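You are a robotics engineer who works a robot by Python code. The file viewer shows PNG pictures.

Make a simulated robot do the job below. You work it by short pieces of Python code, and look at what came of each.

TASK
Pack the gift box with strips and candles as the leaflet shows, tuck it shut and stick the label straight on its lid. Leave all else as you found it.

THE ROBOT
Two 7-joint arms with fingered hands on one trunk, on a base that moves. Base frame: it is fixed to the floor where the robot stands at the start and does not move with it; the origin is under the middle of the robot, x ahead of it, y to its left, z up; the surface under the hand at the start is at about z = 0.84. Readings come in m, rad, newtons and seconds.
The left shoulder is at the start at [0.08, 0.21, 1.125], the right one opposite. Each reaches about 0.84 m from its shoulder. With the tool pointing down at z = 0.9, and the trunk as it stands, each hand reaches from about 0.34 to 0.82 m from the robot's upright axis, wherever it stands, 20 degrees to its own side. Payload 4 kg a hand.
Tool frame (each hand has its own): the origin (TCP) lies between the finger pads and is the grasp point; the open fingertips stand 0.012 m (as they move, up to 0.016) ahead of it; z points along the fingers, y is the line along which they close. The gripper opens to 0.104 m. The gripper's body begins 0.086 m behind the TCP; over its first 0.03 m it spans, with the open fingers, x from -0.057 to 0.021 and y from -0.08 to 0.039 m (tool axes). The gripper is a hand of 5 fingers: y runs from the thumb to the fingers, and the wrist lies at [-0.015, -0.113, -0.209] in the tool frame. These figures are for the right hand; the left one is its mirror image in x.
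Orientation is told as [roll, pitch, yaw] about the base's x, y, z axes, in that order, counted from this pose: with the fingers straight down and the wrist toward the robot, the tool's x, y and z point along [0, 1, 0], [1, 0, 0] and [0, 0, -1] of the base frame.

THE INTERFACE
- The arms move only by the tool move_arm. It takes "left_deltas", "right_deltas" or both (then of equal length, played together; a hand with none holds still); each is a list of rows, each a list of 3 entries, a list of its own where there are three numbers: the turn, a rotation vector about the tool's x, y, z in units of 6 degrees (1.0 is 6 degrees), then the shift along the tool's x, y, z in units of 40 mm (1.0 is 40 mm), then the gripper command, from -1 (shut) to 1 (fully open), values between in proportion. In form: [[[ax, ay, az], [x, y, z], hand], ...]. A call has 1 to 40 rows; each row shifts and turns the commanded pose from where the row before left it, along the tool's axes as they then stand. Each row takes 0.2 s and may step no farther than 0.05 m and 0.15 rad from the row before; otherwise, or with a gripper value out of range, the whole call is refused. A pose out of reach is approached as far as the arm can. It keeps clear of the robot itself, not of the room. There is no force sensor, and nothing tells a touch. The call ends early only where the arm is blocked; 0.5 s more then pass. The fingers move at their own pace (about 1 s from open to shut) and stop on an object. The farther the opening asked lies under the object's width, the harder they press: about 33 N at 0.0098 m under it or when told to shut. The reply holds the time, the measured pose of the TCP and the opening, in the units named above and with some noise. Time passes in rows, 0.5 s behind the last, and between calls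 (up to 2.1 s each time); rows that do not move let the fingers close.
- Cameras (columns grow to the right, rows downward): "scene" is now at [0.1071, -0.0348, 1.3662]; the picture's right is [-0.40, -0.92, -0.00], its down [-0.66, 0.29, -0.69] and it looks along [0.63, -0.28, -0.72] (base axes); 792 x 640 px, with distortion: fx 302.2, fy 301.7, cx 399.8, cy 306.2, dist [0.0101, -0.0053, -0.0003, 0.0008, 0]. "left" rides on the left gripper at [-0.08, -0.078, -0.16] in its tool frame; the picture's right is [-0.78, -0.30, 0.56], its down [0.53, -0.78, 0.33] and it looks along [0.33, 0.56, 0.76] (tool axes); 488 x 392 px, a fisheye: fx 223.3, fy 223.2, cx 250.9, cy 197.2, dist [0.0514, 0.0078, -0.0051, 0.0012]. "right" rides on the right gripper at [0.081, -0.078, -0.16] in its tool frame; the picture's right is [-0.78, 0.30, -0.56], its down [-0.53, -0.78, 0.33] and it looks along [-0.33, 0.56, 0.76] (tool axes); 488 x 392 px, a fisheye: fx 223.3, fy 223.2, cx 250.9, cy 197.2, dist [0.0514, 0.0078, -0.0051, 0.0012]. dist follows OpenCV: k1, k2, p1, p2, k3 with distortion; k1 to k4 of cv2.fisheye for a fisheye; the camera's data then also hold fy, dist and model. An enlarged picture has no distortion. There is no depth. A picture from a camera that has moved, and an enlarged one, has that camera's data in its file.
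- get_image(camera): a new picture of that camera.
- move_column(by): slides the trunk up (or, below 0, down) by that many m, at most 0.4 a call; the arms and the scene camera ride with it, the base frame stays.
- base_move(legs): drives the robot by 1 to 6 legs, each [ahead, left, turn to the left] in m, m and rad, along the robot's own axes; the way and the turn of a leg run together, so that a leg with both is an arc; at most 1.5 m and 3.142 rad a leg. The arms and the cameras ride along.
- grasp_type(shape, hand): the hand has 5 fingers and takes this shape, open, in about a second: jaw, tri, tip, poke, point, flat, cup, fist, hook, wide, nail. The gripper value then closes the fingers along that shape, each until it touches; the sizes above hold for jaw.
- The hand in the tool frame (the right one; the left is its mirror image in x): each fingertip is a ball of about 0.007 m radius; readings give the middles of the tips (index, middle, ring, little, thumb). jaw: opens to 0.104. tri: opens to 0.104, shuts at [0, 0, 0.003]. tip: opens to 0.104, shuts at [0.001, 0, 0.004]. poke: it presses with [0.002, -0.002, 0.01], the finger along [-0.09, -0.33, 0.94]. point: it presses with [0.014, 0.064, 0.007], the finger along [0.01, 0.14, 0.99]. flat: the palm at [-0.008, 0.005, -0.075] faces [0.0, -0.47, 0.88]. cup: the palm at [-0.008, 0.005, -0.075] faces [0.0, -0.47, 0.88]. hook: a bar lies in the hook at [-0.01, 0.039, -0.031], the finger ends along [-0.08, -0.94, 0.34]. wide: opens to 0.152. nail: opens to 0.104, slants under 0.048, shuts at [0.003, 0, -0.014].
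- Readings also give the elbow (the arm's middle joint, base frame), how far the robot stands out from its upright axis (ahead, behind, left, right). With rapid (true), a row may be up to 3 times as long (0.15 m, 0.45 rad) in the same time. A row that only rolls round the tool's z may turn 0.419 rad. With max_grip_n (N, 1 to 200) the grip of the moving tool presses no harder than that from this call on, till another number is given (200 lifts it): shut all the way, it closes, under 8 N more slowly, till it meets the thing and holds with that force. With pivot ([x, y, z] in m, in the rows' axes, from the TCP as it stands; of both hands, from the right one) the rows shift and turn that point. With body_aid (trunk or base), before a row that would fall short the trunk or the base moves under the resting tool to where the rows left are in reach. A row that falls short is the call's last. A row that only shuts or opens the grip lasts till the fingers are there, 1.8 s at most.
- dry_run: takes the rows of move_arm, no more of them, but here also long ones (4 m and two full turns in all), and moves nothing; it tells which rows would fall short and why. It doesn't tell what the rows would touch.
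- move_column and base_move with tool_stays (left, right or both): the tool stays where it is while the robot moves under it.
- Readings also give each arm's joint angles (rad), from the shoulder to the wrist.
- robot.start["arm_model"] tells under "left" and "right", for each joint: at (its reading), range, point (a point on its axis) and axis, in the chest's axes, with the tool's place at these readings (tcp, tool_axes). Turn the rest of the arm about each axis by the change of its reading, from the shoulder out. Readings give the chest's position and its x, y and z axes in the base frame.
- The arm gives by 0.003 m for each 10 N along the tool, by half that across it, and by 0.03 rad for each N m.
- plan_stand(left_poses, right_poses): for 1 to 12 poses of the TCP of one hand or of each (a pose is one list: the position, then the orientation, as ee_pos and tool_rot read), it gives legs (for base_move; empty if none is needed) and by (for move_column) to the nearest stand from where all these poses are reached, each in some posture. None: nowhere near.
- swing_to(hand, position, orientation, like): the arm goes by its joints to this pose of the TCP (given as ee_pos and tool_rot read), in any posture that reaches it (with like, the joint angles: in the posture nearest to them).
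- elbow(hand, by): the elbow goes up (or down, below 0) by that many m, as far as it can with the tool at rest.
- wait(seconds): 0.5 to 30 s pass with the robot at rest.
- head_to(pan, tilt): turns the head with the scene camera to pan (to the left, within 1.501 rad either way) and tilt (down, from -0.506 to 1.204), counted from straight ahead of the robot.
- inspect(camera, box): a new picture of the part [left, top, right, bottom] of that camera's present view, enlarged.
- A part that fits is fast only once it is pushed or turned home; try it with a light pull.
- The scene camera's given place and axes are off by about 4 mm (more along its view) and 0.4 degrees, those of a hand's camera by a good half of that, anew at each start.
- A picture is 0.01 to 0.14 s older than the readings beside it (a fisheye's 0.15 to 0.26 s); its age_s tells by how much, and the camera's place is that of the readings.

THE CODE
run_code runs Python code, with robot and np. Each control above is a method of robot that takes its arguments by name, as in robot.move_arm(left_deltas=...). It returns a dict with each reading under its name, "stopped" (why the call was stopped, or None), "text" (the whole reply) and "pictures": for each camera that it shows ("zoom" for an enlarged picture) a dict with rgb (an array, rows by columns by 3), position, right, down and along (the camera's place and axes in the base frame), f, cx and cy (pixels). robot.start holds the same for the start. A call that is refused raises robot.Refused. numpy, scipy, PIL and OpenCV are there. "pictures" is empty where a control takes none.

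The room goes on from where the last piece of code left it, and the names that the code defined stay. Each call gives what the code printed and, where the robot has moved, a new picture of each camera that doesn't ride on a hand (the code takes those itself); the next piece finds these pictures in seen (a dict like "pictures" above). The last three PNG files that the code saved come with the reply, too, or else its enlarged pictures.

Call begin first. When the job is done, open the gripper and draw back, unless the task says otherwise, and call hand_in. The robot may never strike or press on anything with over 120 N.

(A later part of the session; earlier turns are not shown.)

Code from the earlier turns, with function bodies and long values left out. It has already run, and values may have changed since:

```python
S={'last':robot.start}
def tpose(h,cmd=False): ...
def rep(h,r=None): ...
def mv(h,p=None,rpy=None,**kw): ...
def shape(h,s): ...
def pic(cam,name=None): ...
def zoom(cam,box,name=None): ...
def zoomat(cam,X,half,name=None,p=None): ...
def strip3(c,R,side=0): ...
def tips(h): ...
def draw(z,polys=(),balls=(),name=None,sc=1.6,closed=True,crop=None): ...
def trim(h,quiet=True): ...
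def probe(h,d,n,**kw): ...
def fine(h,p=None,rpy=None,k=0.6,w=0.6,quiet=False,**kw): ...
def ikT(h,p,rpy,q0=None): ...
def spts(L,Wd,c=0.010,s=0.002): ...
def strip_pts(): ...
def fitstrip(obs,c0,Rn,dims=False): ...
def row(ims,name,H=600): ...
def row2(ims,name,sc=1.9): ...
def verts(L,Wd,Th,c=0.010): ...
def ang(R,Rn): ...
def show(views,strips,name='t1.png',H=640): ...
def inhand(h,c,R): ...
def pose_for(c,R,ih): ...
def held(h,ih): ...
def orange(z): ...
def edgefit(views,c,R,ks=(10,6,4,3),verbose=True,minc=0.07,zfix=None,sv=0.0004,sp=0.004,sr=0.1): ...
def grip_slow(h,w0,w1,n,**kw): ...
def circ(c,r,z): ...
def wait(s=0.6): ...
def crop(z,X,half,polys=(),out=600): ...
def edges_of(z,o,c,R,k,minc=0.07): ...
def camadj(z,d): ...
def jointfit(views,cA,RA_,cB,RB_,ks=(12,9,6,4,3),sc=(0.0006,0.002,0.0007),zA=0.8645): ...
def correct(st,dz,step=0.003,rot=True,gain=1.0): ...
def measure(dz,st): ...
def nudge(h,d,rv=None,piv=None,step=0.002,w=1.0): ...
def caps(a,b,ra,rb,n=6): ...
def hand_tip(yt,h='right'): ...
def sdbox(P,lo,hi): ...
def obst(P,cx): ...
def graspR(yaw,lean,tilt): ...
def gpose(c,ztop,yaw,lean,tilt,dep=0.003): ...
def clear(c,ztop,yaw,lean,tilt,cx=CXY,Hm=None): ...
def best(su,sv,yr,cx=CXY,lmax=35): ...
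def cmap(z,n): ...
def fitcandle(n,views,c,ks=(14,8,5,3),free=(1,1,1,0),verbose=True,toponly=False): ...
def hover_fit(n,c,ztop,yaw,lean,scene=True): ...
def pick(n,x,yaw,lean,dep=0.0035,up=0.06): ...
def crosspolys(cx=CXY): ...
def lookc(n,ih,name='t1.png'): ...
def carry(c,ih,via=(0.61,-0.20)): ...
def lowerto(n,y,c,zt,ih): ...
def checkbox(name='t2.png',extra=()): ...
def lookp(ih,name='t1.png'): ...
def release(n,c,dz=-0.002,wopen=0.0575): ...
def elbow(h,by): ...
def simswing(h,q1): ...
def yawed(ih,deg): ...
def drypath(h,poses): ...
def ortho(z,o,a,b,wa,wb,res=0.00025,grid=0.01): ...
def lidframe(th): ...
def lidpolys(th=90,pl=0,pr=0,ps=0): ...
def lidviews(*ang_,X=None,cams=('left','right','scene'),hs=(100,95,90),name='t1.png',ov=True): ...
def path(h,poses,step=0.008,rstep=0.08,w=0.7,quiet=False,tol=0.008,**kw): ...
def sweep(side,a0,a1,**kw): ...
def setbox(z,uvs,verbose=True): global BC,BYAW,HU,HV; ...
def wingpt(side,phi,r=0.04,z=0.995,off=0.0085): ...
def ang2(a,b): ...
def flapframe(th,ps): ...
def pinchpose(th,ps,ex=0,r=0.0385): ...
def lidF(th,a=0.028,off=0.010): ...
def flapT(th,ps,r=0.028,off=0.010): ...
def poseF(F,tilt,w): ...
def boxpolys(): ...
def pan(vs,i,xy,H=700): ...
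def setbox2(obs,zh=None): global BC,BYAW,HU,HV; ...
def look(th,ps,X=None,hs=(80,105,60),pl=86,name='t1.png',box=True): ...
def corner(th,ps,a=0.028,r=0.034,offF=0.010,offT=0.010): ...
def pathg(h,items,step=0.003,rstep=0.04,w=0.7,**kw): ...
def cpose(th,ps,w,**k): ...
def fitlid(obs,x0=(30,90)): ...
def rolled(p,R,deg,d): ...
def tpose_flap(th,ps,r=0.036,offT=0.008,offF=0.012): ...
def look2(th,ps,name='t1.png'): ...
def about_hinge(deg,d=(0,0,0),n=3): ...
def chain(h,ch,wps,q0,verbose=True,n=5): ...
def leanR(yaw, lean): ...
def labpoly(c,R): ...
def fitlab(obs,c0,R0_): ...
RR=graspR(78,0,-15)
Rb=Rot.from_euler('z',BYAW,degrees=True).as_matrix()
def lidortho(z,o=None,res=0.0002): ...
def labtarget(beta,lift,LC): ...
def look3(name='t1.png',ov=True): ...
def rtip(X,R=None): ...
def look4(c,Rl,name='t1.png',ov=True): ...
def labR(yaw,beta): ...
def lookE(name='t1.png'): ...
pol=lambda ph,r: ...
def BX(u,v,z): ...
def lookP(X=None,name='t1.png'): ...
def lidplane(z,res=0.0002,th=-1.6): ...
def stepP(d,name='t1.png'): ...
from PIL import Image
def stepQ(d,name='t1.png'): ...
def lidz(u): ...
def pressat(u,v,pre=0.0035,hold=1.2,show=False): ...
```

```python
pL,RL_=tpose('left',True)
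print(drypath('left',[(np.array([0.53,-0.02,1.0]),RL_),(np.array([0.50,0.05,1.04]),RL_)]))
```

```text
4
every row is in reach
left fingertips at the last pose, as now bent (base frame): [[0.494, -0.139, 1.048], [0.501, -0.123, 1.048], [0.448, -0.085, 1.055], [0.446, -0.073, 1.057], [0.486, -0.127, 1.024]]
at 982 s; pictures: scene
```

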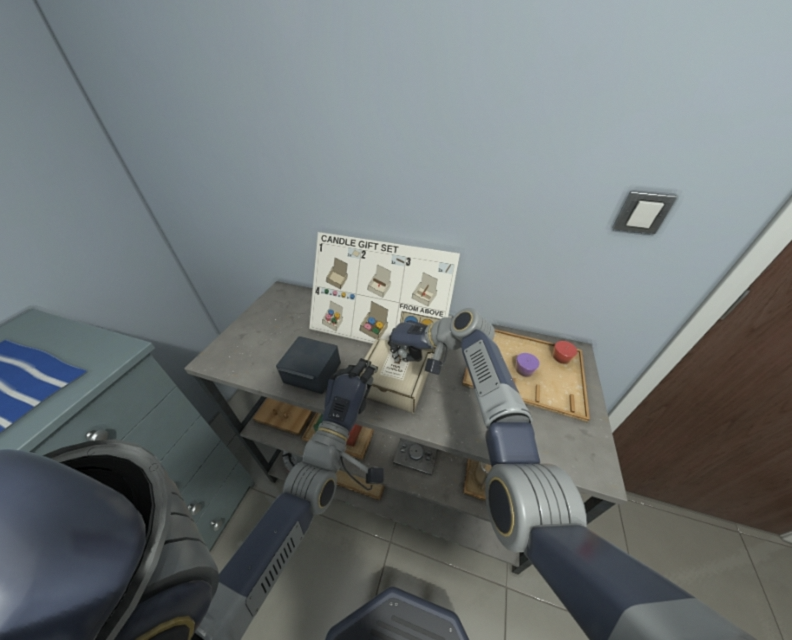

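```python
mv('left',[0.53,-0.02,1.0],RL_,step=0.012)
mv('left',[0.50,0.05,1.04],RL_,step=0.02)
wait(0.6)
rep('right')
pressat(43,17); pressat(45,-22)
pressat(-26,-26,show=True)
```

```text
left T [ 0.5313 -0.022   0.9992] rpy [ -0.  -65.    0.1] w 0.0128 err mm [ 1.3 -2.  -0.8] deg [ 0.  -0.   0.1] stop: None q [-0.44 -0.53  0.39  1.88  0.32  0.4  -0.12]
left T [0.4999 0.0508 1.0422] rpy [ -0.1 -65.3   0.1] w 0.0128 err mm [-0.1  0.8  2.2] deg [-0.  -0.3  0. ] stop: None q [-0.6  -0.76  0.71  2.    0.34  0.39  0.13]
right T [ 0.6536 -0.0776  0.9199] rpy [ -0.2 -15.2  78.1] w 0.0001 err mm [ 1.6 -1.  -1.5] deg [ 0.1 -0.2  0. ] stop: None q [-0.51  0.96  0.22  0.61  0.65 -1.09 -1.19]
right T [ 0.6875 -0.0593  0.9153] rpy [ -0.2 -15.4  78. ] w 0.0001 err mm [ 0.  -0.4  2.8] deg [ 0.3 -0.2 -0. ] stop: None q [-0.45  1.24  0.26  0.04  0.7  -0.88 -1.41]
tip [ 43.6  16.1 913.5] contact z 913.1
right T [ 0.6882 -0.0985  0.9153] rpy [ -0.2 -15.5  78. ] w 0.0001 err mm [ 1.1 -1.1  3.9] deg [ 0.5 -0.3 -0.1] stop: None q [-0.42  1.09  0.24  0.34  0.68 -1.04 -1.34]
tip [ 46.1 -23.  913.5] contact z 913.2
right T [ 0.6205 -0.0974  0.9125] rpy [ -0.2 -15.2  78.1] w 0.0001 err mm [2.4 0.4 2.4] deg [ 0.2 -0.3  0. ] stop: None q [-0.53  0.78  0.22  0.87  0.65 -1.17 -1.14]
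tip [-21.3 -26.4 910. ] contact z 910.7
at 1006 s; pictures: scene, t1.png
```

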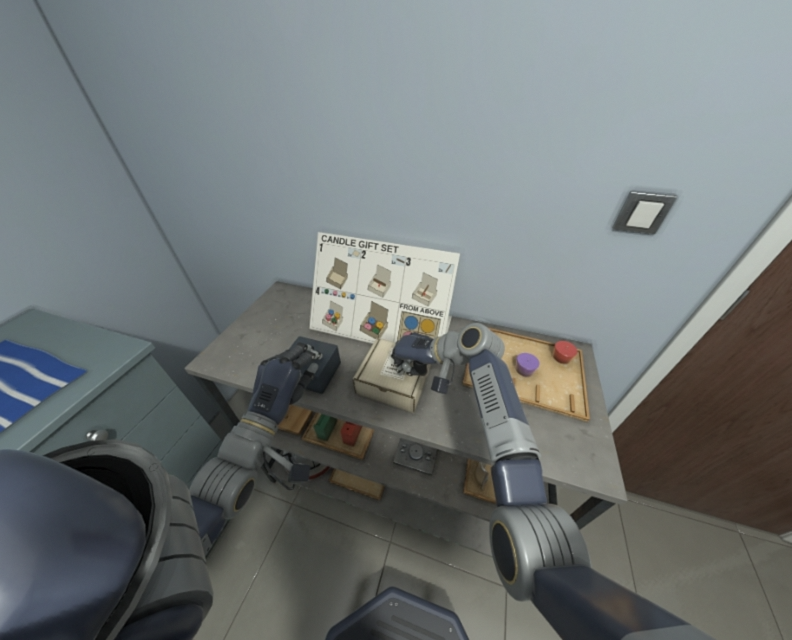

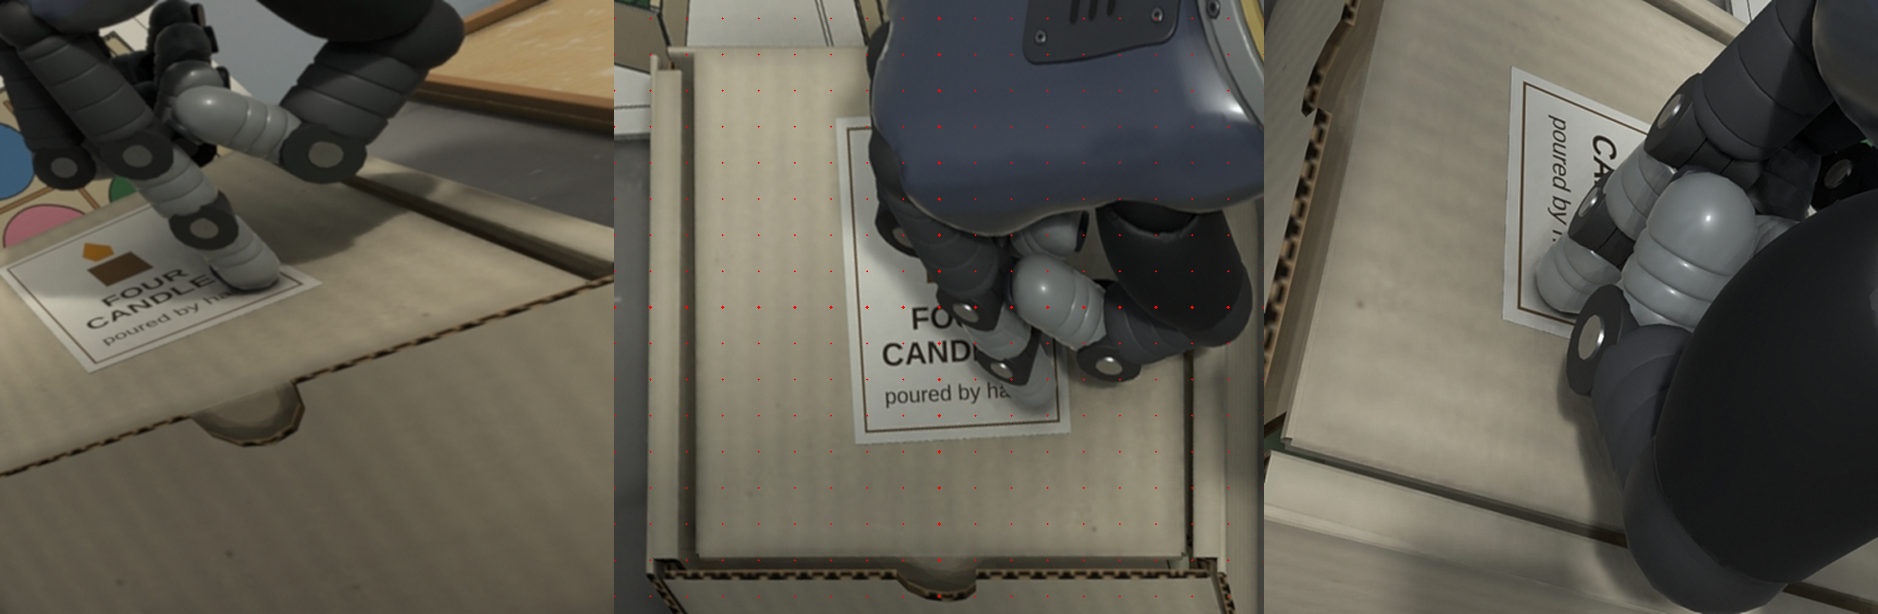

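```python
pressat(-28,13); pressat(-12,-6); pressat(30,-3)
mv('right',rtip(BX(0,-30,0.97)),RR,step=0.01)
mv('right',rtip(BX(-10,-110,1.02)),RR,step=0.02)
wait(1.0)
zs=zoomat('scene',[0.64,-0.07,0.895],55)
zl=zoomat('left',[0.64,-0.07,0.895],90)
zr=zoomat('right',[0.64,-0.07,0.895],100)
row([zs,lidplane(zs)],'t1.png',900)
row([zl,zr],'t2.png',900)
```

```text
right T [ 0.6174 -0.0579  0.9119] rpy [ -0.2 -15.4  78.1] w 0.0001 err mm [1.3 0.6 2.1] deg [ 0.4 -0.3  0. ] stop: None q [-0.58  0.84  0.2   0.78  0.64 -1.08 -1.1 ]
tip [-26.7  12.9 909.6] contact z 910.6
right T [ 0.6328 -0.08    0.9125] rpy [ -0.1 -15.3  78.2] w 0.0001 err mm [ 1.1 -1.6  2. ] deg [ 0.3 -0.1  0.1] stop: None q [-0.53  0.87  0.2   0.73  0.66 -1.11 -1.16]
tip [-10.3  -8.1 909.2] contact z 911.2
right T [ 0.6748 -0.0779  0.9141] rpy [ -0.2 -15.3  78. ] w 0.0001 err mm [ 1.4 -1.1  1.7] deg [ 0.3 -0.2 -0.1] stop: None q [-0.47  1.06  0.22  0.4   0.68 -1.02 -1.28]
tip [ 31.5  -4.  910.8] contact z 912.6
right T [ 0.6405 -0.1036  0.9743] rpy [ -0.1 -15.1  78.1] w 0.0001 err mm [-1.6 -1.2  1. ] deg [ 0.1 -0.1  0.1] stop: None q [-0.51  0.9   0.22  0.89  0.6  -1.29 -1.06]
right T [ 0.6302 -0.1809  1.0234] rpy [ -0.1 -14.5  78.1] w 0.0001 err mm [1.9 0.9 0.1] deg [-0.5 -0.   0.1] stop: None q [-0.4   0.86  0.23  1.16  0.62 -1.56 -1.01]
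at 1029 s; pictures: scene, t1.png, t2.png
```

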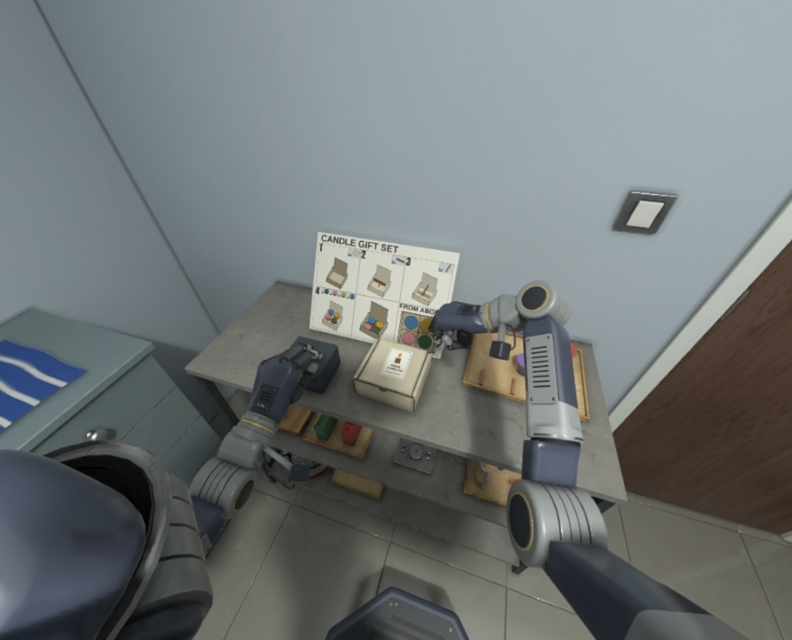

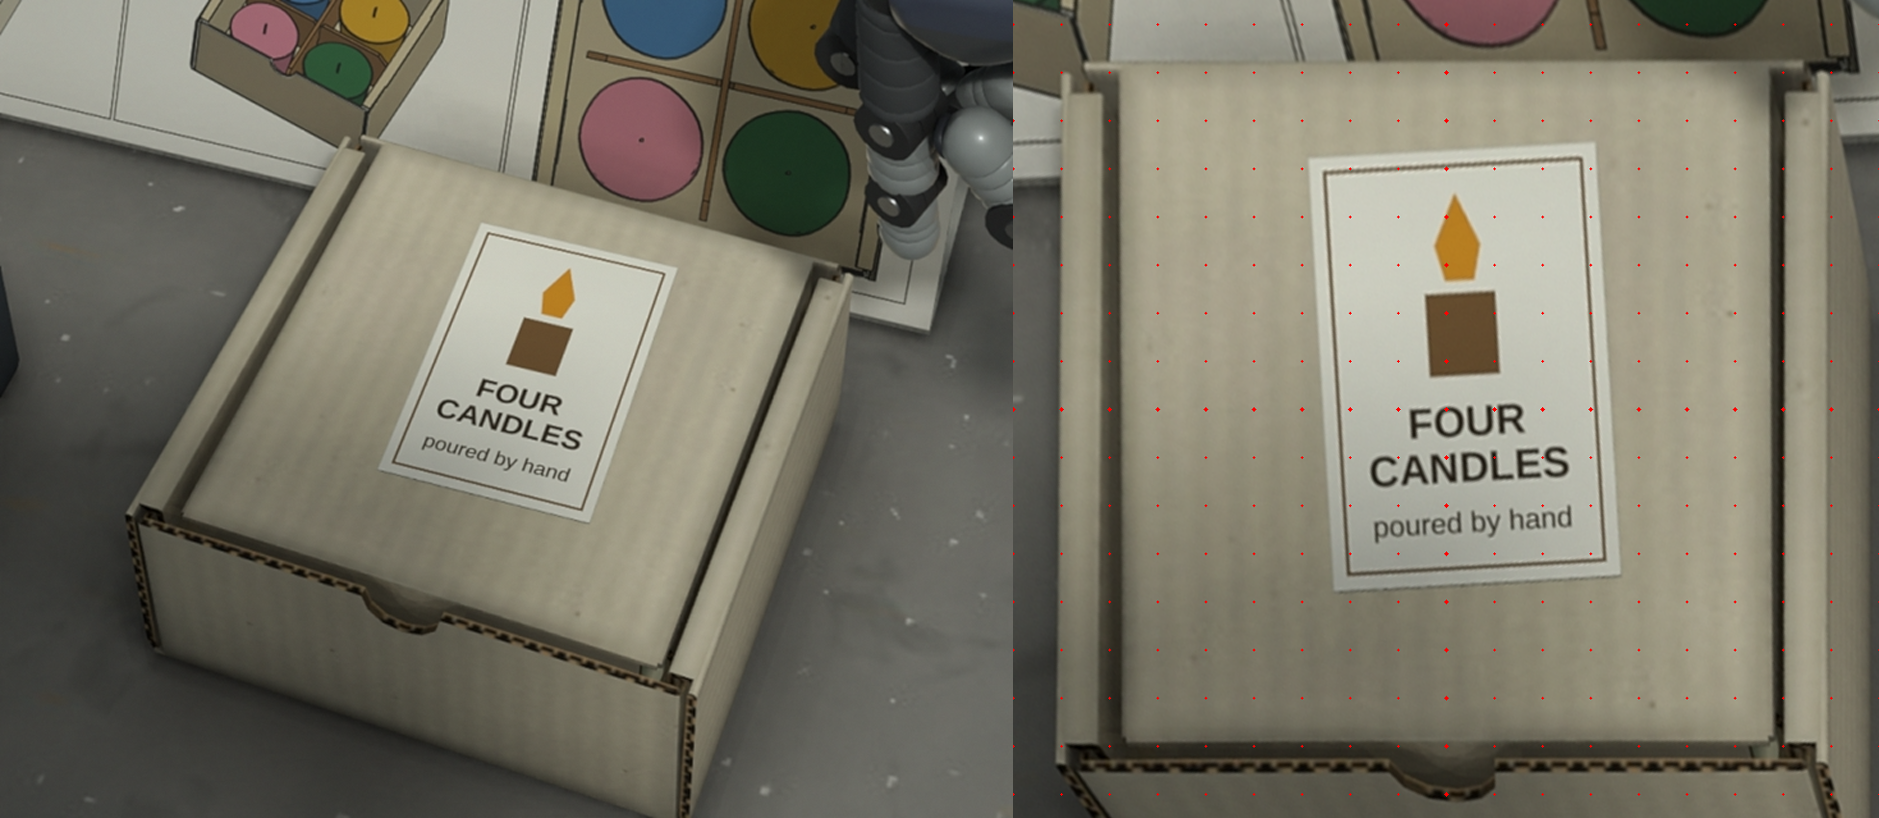

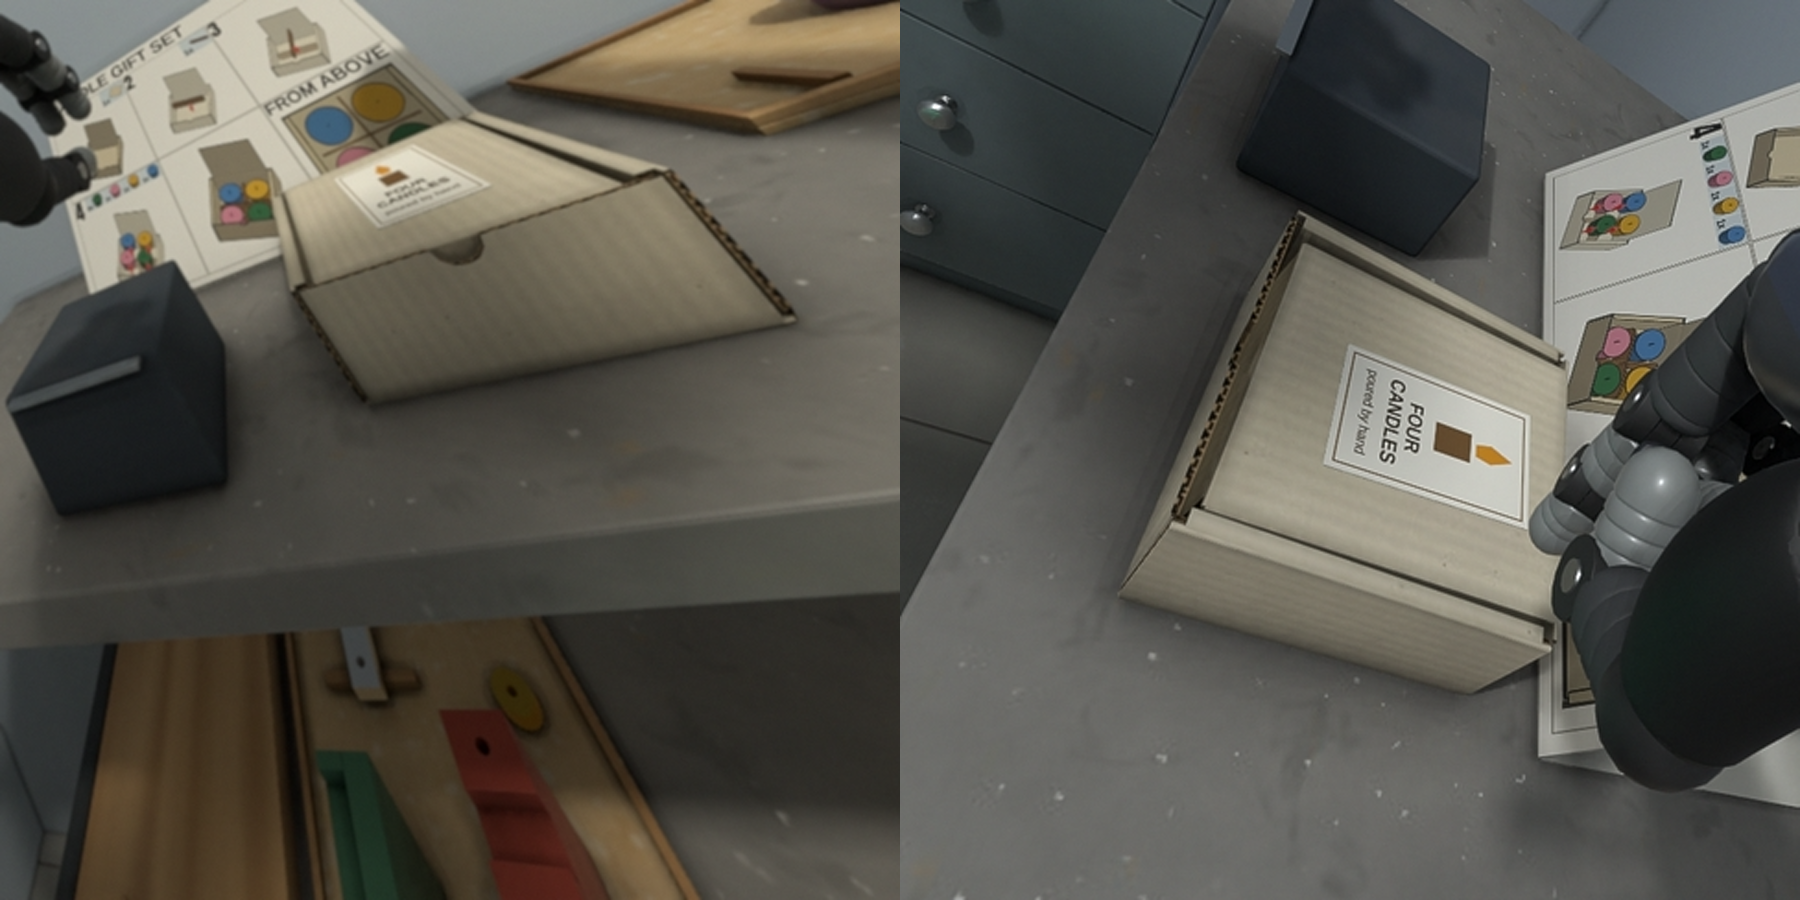

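```python
import cv2
ref=np.array(lidplane(zs)); 
mv('right',rtip(BX(-25,-26,0.95)),RR,step=0.015)
zc=lidz(-25)+0.0055
fine('right',rtip(BX(-25,-26,zc+0.006)),RR,k=0,step=0.006,w=0.5,quiet=True)
fine('right',rtip(BX(-25,-26,zc-0.0003)),RR,k=0,step=0.0015,w=0.8)
print((tips('right')[0]-BX(0,0,0))@Rb*1000)
ims=[]
for i in range(2):
    nudge('right',Rb@[0,0.003,0],step=0.001,w=0.7)
    print((tips('right')[0]-BX(0,0,0))@Rb*1000)
    z_=zoomat('scene',[0.64,-0.07,0.895],55); ims.append(lidplane(z_))
zl=zoomat('left',tips('right')[0]-[0,0,0.003],25)
row(ims+[zl],'t1.png',700)
```

```text
right T [ 0.6195 -0.0953  0.9561] rpy [ -0.1 -15.   77.6] w 0.0001 err mm [2.2 1.9 2.8] deg [-0.1 -0.  -0.4] stop: None q [-0.54  0.82  0.2   0.97  0.61 -1.26 -1.03]
right T [ 0.6174 -0.0977  0.9133] rpy [ -0.1 -15.   77.6] w 0.0001 err mm [ 0.2 -0.4  0.6] deg [-0.1 -0.  -0.4] stop: None q [-0.54  0.78  0.21  0.9   0.64 -1.18 -1.11]
[-24.8131 -26.4331 910.0132]
right T [ 0.6174 -0.0937  0.913 ] rpy [ -0.1 -15.   77.6] w 0.0001 err mm [-0.1  0.5  0.3] deg [-0.1 -0.  -0.4] stop: None q [-0.54  0.78  0.21  0.89  0.64 -1.17 -1.11]
[-25.0665 -22.5195 909.7132]
right T [ 0.6176 -0.0899  0.9139] rpy [ -0.1 -15.   77.6] w 0.0001 err mm [-0.   1.3  1.2] deg [-0.1 -0.  -0.4] stop: None q [-0.55  0.78  0.21  0.88  0.64 -1.16 -1.11]
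[-25.0575 -18.7117 910.6132]
at 1038 s; pictures: scene, t1.png
```

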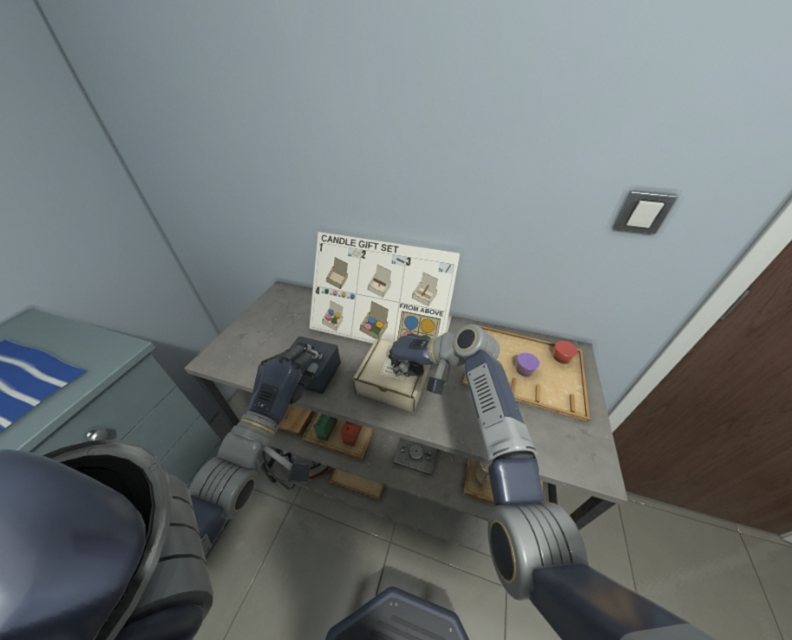

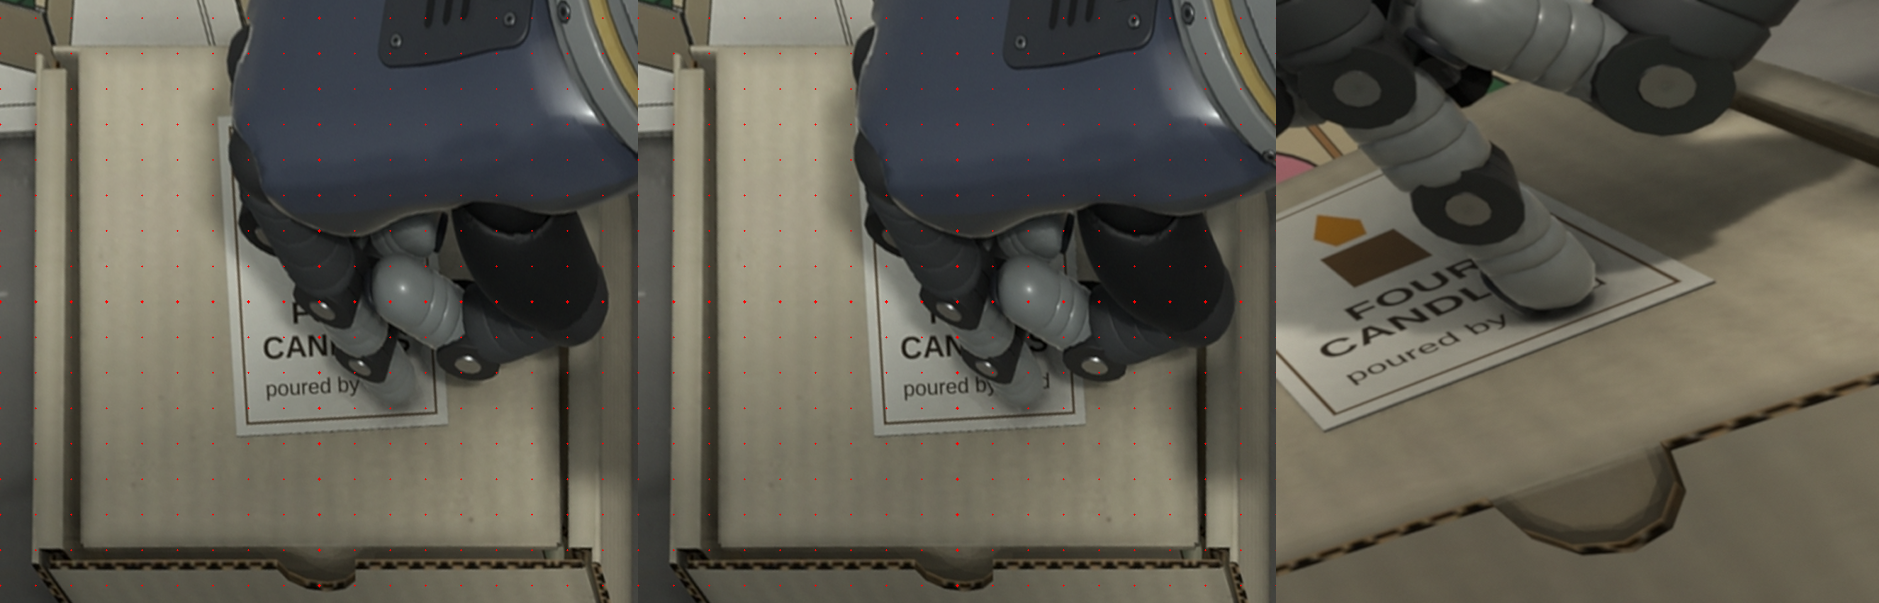

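```python
nudge('right',[0,0,-0.0014],step=0.001,w=0.7)
print((tips('right')[0]-BX(0,0,0))@Rb*1000, S['last']['right_fingertips'][0])
ims=[zoomat('left',BX(-25,-16,0.907),25)]
nudge('right',Rb@[0,0.005,0],step=0.001,w=0.7)
print((tips('right')[0]-BX(0,0,0))@Rb*1000, S['last']['right_fingertips'][0])
ims.append(zoomat('left',BX(-25,-16,0.907),25))
z_=zoomat('scene',[0.64,-0.07,0.895],55); ims.append(lidplane(z_))
row(ims,'t1.png',700)
```

```text
right T [ 0.6161 -0.0889  0.9128] rpy [ -0.1 -15.1  77.6] w 0.0001 err mm [-1.5  2.3  1.5] deg [ 0.1 -0.1 -0.4] stop: None q [-0.55  0.78  0.21  0.87  0.64 -1.16 -1.11]
[-26.5641 -17.7168 909.515 ] [0.002, 0.0, 0.0034]
right T [ 0.6174 -0.0834  0.9132] rpy [ -0.1 -15.   77.6] w 0.0001 err mm [-0.4  2.8  1.9] deg [-0.1 -0.  -0.4] stop: None q [-0.55  0.79  0.2   0.86  0.64 -1.15 -1.1 ]
[-25.3806 -13.5411 911.3238] [0.0016, -0.0009, 0.0017]
at 1041 s; pictures: scene, t1.png
```

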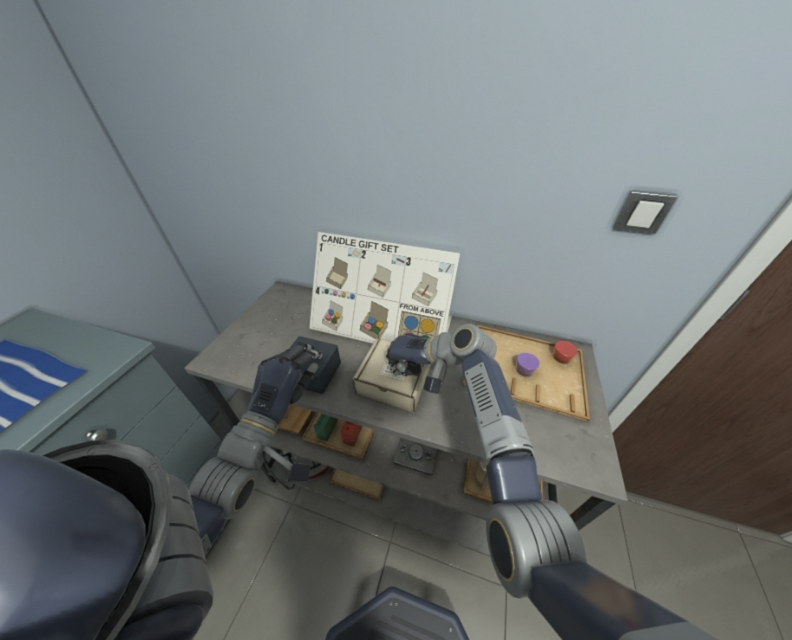

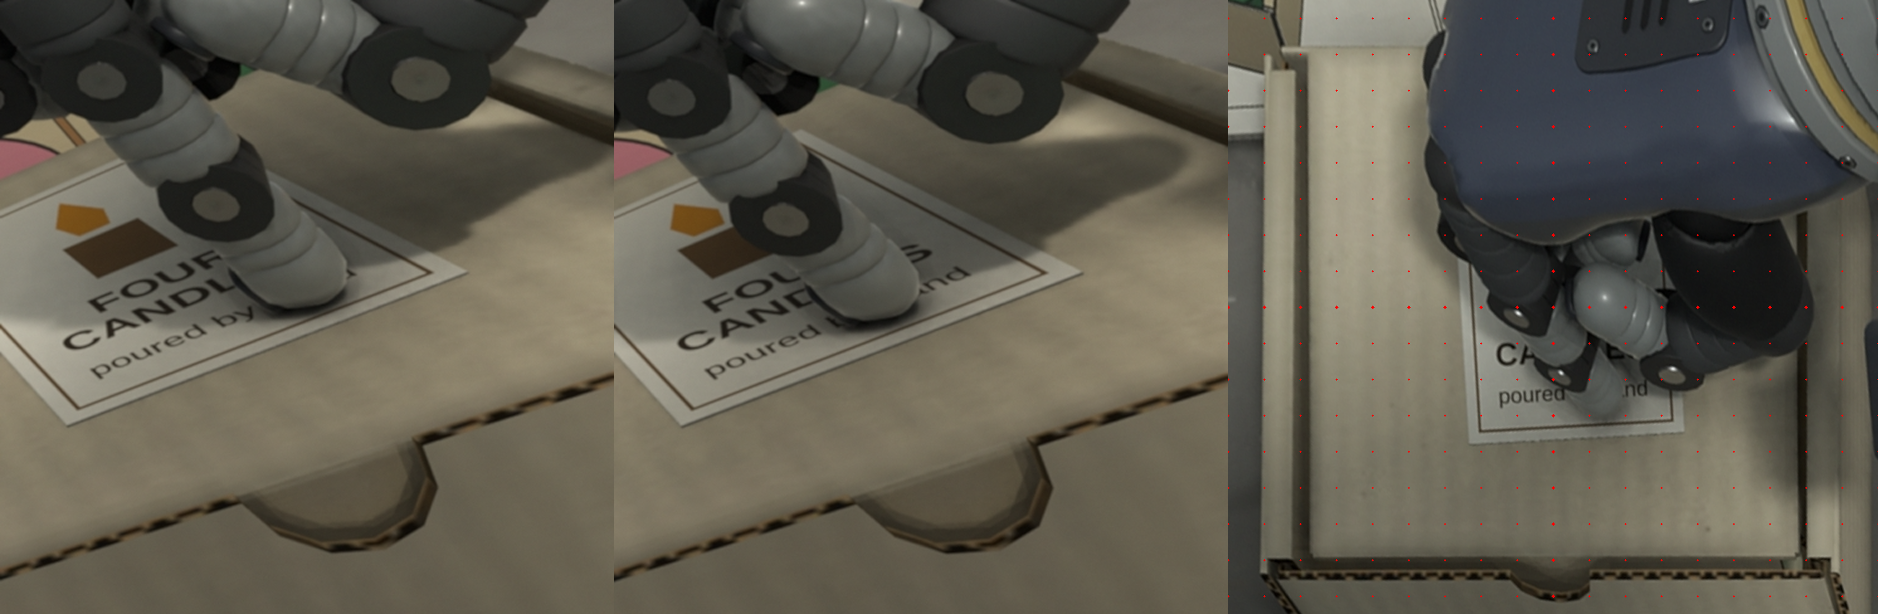

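```python
nudge('right',[0,0,0.012],step=0.003,w=0.3)
mv('right',rtip(BX(-20,-30,0.97)),RR,step=0.012)
print(drypath('right',[(np.array([0.58,-0.20,1.03]),RR),(np.array([0.50,-0.34,1.06]),graspR(40,0,-30))]))
```

```text
right T [ 0.6176 -0.0839  0.9242] rpy [ -0.1 -15.   77.6] w 0.0001 err mm [-0.3  2.4  0.9] deg [-0.1 -0.  -0.4] stop: None q [-0.55  0.8   0.2   0.88  0.63 -1.17 -1.08]
right T [ 0.6216 -0.1023  0.9721] rpy [  0.3 -15.5  78. ] w 0.0001 err mm [ 0.1  0.3 -0.9] deg [0.5 0.2 0.1] stop: None q [-0.52  0.83  0.19  0.99  0.62 -1.31 -1.02]
9
every row is in reach
right fingertips at the last pose, as now bent (base frame): [[0.352, -0.491, 1.056], [0.328, -0.512, 1.097], [0.327, -0.529, 1.102], [0.326, -0.542, 1.107], [0.326, -0.496, 1.092]]
at 1045 s; pictures: scene
```

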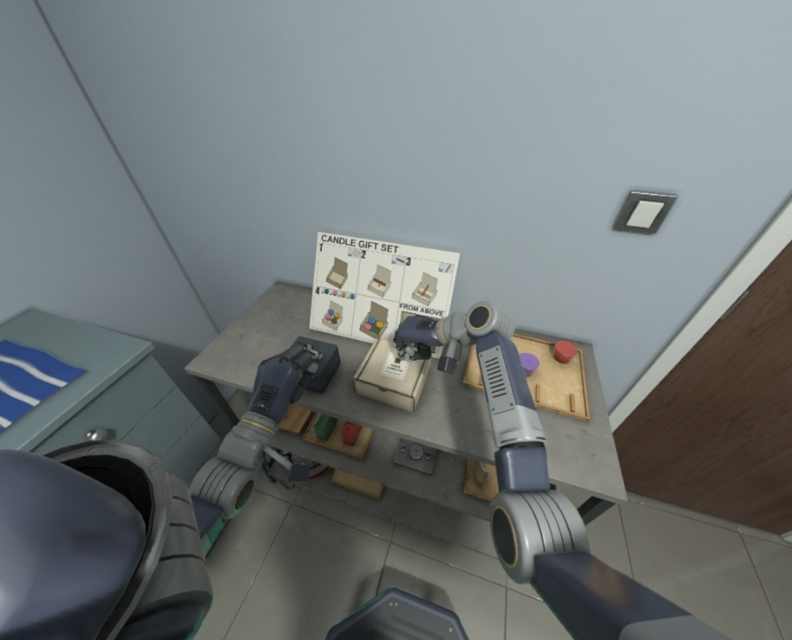

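```python
mv('right',[0.58,-0.20,1.03],RR,step=0.02)
mv('right',[0.50,-0.34,1.06],graspR(40,0,-30),step=0.025)
print(drypath('left',[(np.array([0.46,0.16,1.07]),RL_)]))
mv('left',[0.46,0.16,1.07],RL_,step=0.02)
```

```text
right T [ 0.5796 -0.2016  1.0314] rpy [  0.  -15.1  78.1] w 0.0001 err mm [-0.4 -1.6  1.4] deg [ 0.1 -0.   0.1] stop: None q [-0.42  0.71  0.25  1.44  0.65 -1.67 -0.94]
right T [ 0.4985 -0.3391  1.0601] rpy [  0.  -29.9  40. ] w 0.0001 err mm [-1.5  0.9  0.1] deg [-0.1  0.1 -0. ] stop: None q [-0.4   0.04  0.45  2.27  0.69 -1.34 -0.56]
3
every row is in reach
left fingertips at the last pose, as now bent (base frame): [[0.493, -0.021, 1.081], [0.499, -0.004, 1.081], [0.446, 0.033, 1.089], [0.444, 0.045, 1.09], [0.484, -0.009, 1.057]]
left T [0.4588 0.1597 1.0708] rpy [ -0.2 -65.1  -0.1] w 0.0128 err mm [-1.2 -0.3  0.8] deg [-0.1 -0.1 -0.3] stop: None q [-0.71 -1.05  1.    1.89  0.34  0.58  0.52]
at 1050 s; pictures: scene
```

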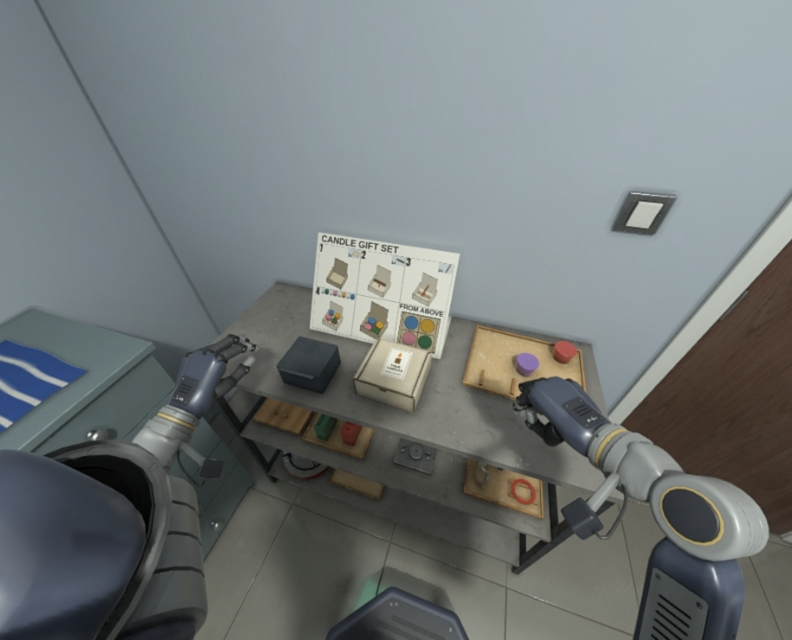

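```python
shape('right','jaw'); shape('left','jaw')
wait(5)
ps=pic('scene'); p0=robot.start['pictures']['scene']
# start and now, both flattened on the table plane
def flat(p):
    return ortho(p,np.array([0.70,-0.15,0.845]),np.array([0,-1.,0]),np.array([1.,0,0]),0.6,0.25,res=0.0008)
try:
    A=np.array(flat(p0)); B=np.array(flat(ps)); Image.fromarray(np.vstack([A,B])).save('f1.png')
except Exception as e: print('ortho',e)
row([p0,ps],'f2.png',760)
zs=zoomat('scene',[0.64,-0.07,0.895],55); lp=np.array(lidplane(zs))
print('change vs before rub', np.abs(lp.astype(int)-ref.astype(int))[:,:int(lp.shape[1]*0.85)].mean())
row([zs,lp],'f3.png',800)
```

```text
right jaw 0.0926 [[0.0047, 0.0566, 0.0037], [-0.011, 0.052, 0.0045], [-0.0274, 0.0514, 0.0021], [-0.0441, 0.0444, -0.0144], [0.0002, -0.0561, 0.0018]]
left jaw 0.0964 [[-0.006, 0.0577, 0.0031], [0.0108, 0.0559, 0.0055], [0.0291, 0.0528, 0.0017], [0.0416, 0.0463, -0.0144], [-0.0002, -0.0595, 0.0015]]
change vs before rub 4.52004664872485
at 1060 s; pictures: scene, f1.png, f2.png, f3.png
```

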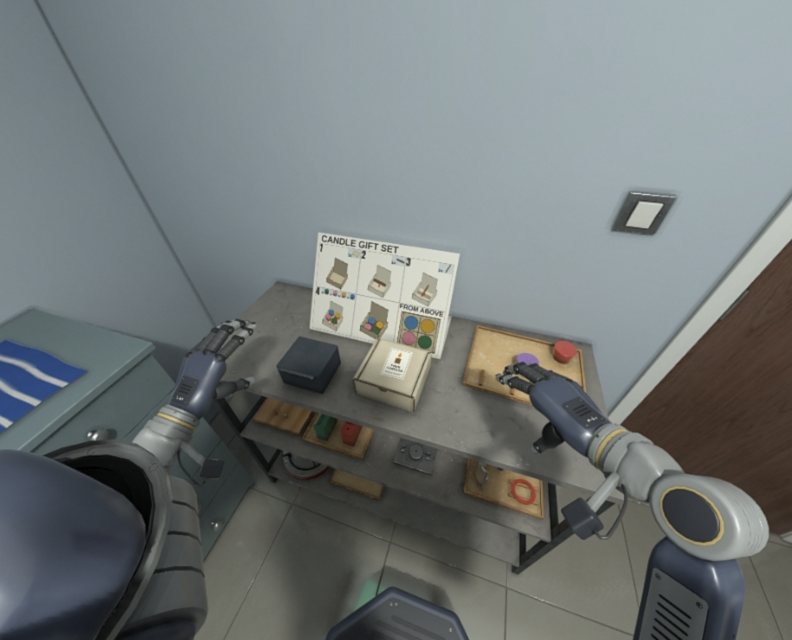

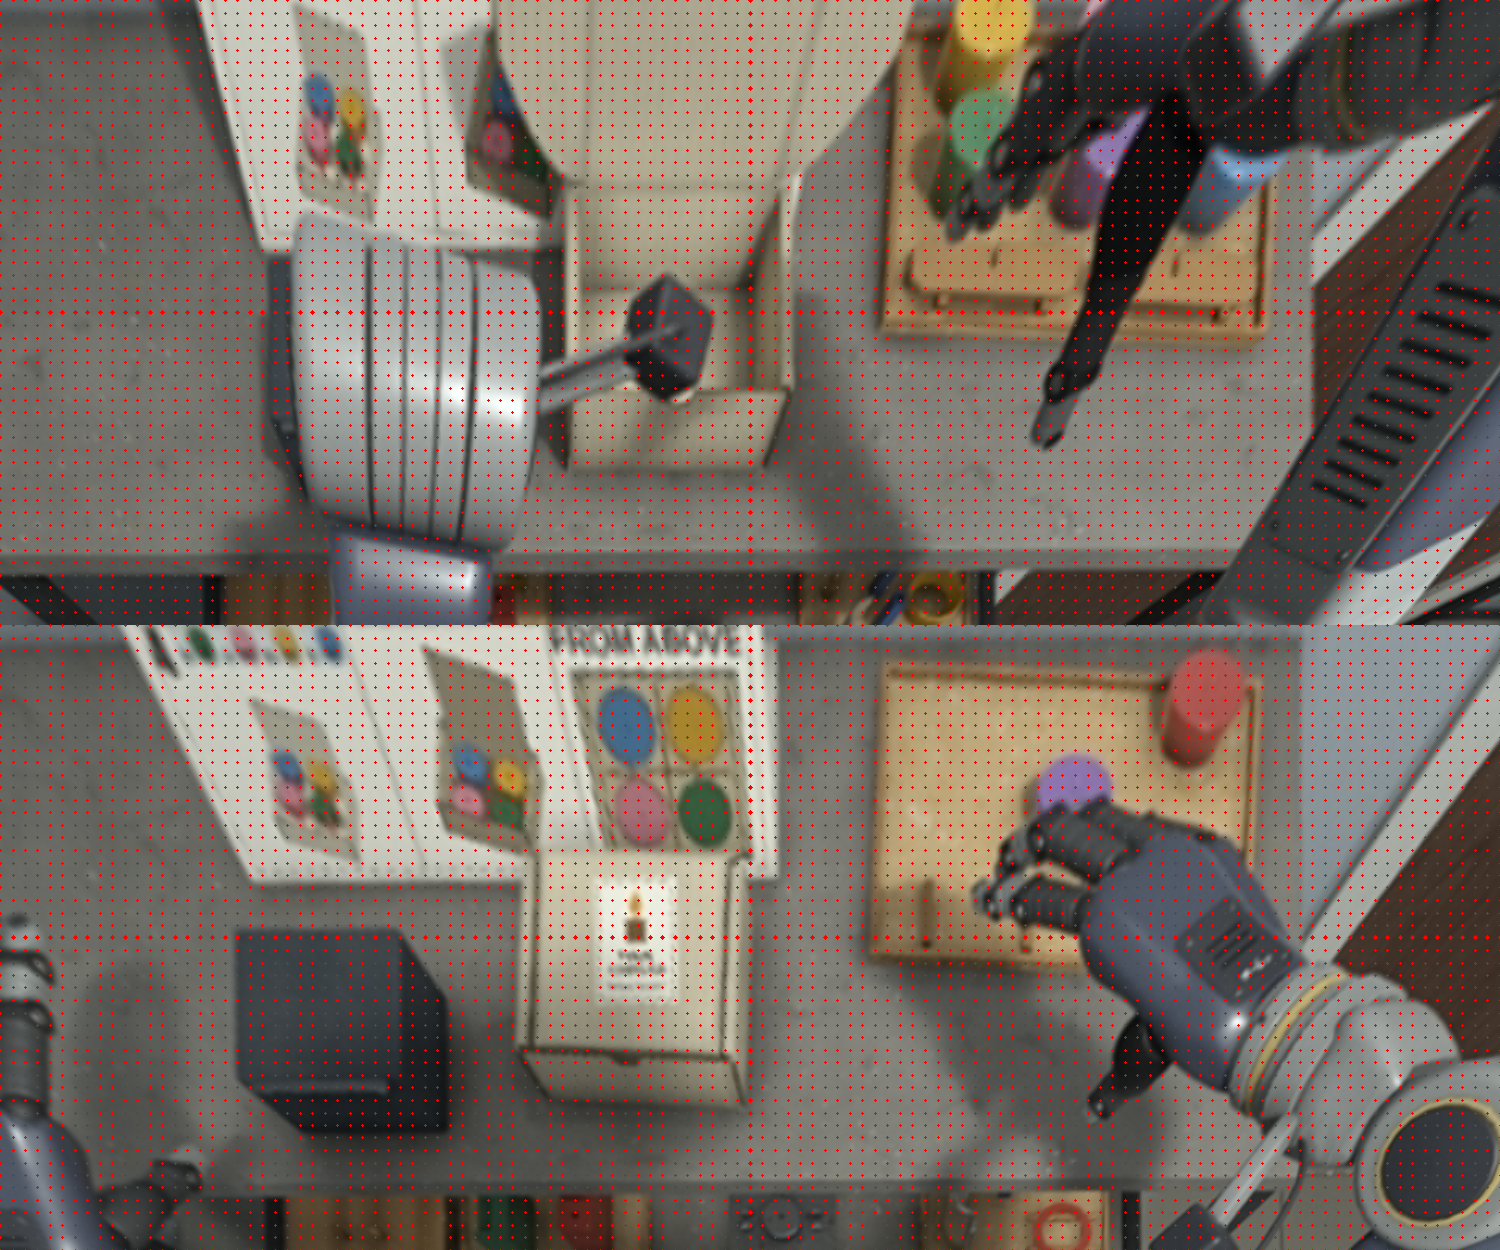

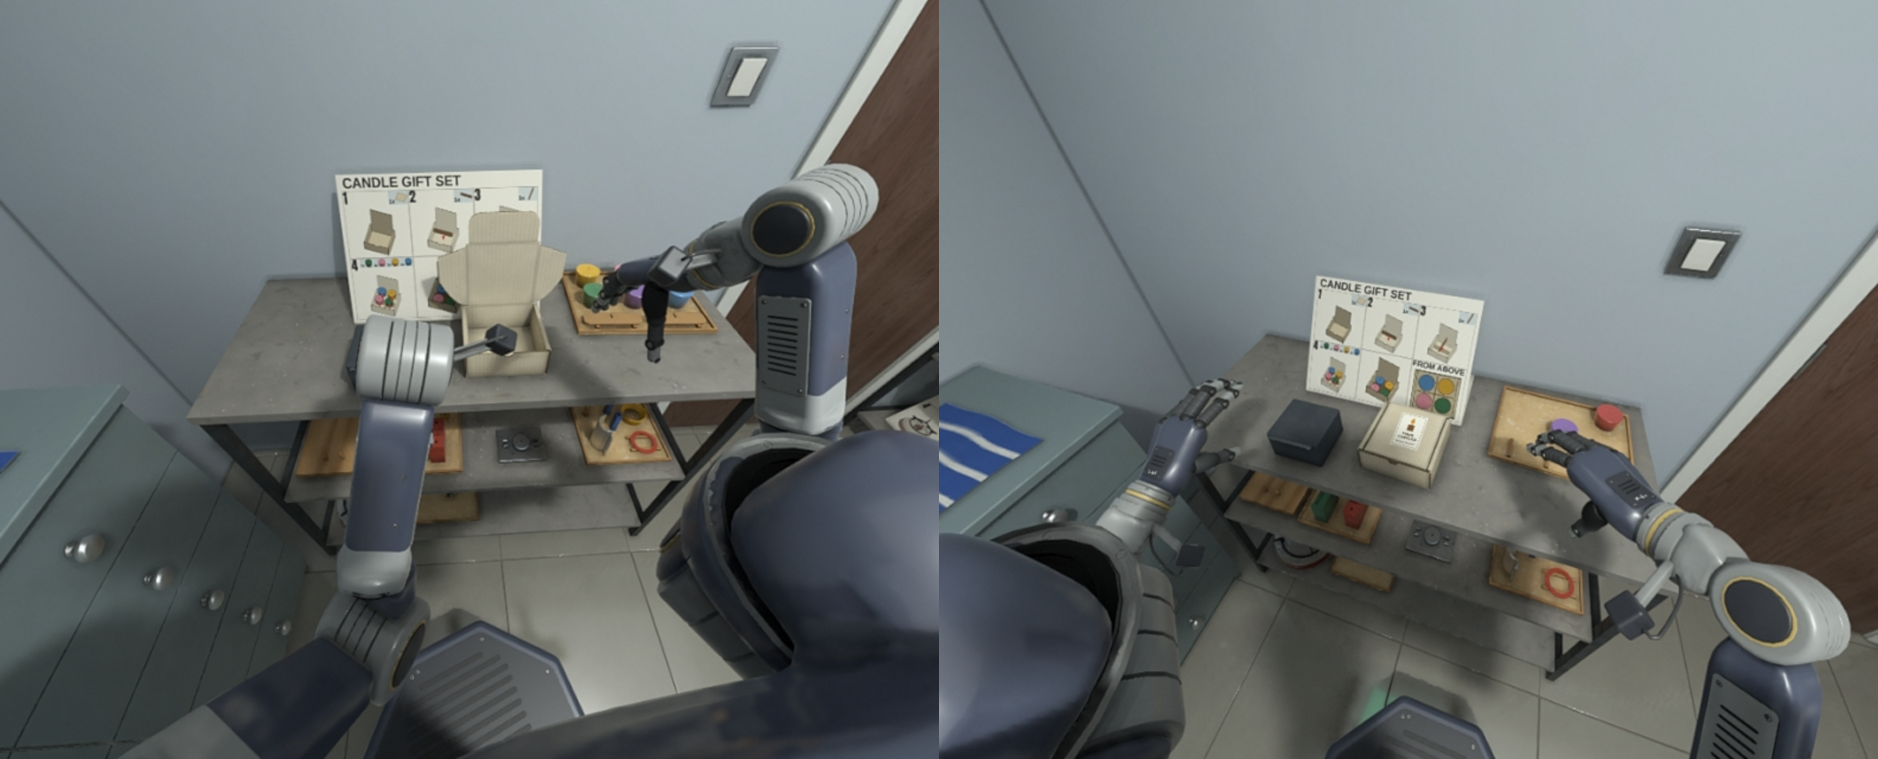

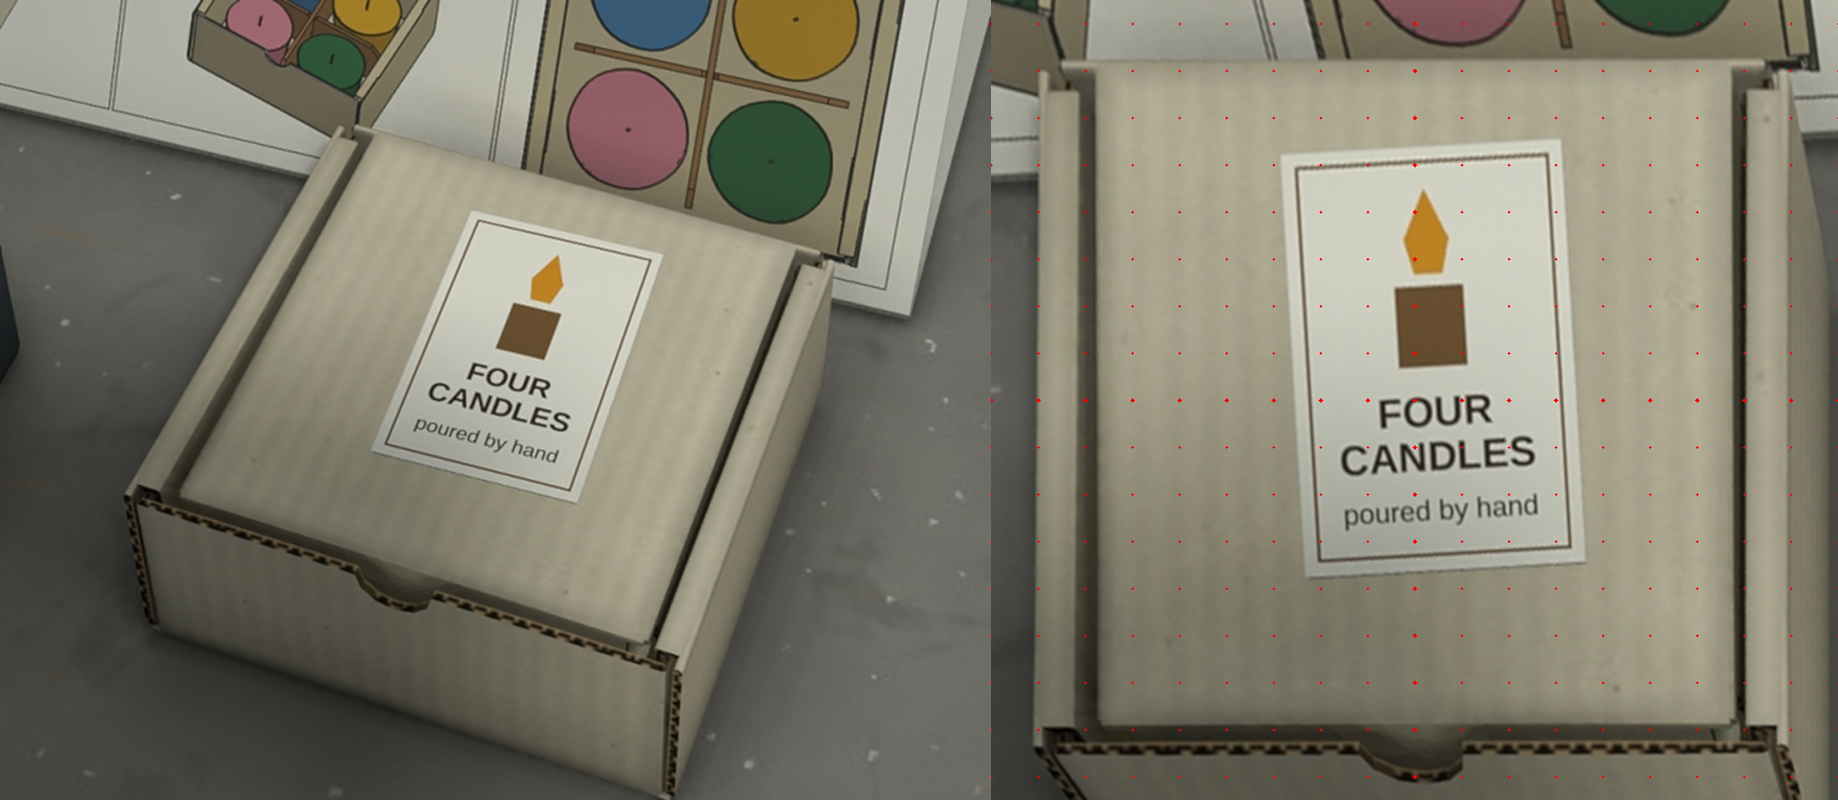

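```python
z1=zoom('scene',[300,530,440,640]); z2=zoom('scene',[230,390,560,540])
row([z1,z2],'g1.png',600)
r=wait(0.5); print(r['left_gripper_width'],r['right_gripper_width']); print(tpose('left')[0],tpose('right')[0])
```

```text
0.0965 0.0953
[0.459  0.1594 1.0706] [ 0.4985 -0.3393  1.0599]
at 1063 s; pictures: scene, g1.png
```

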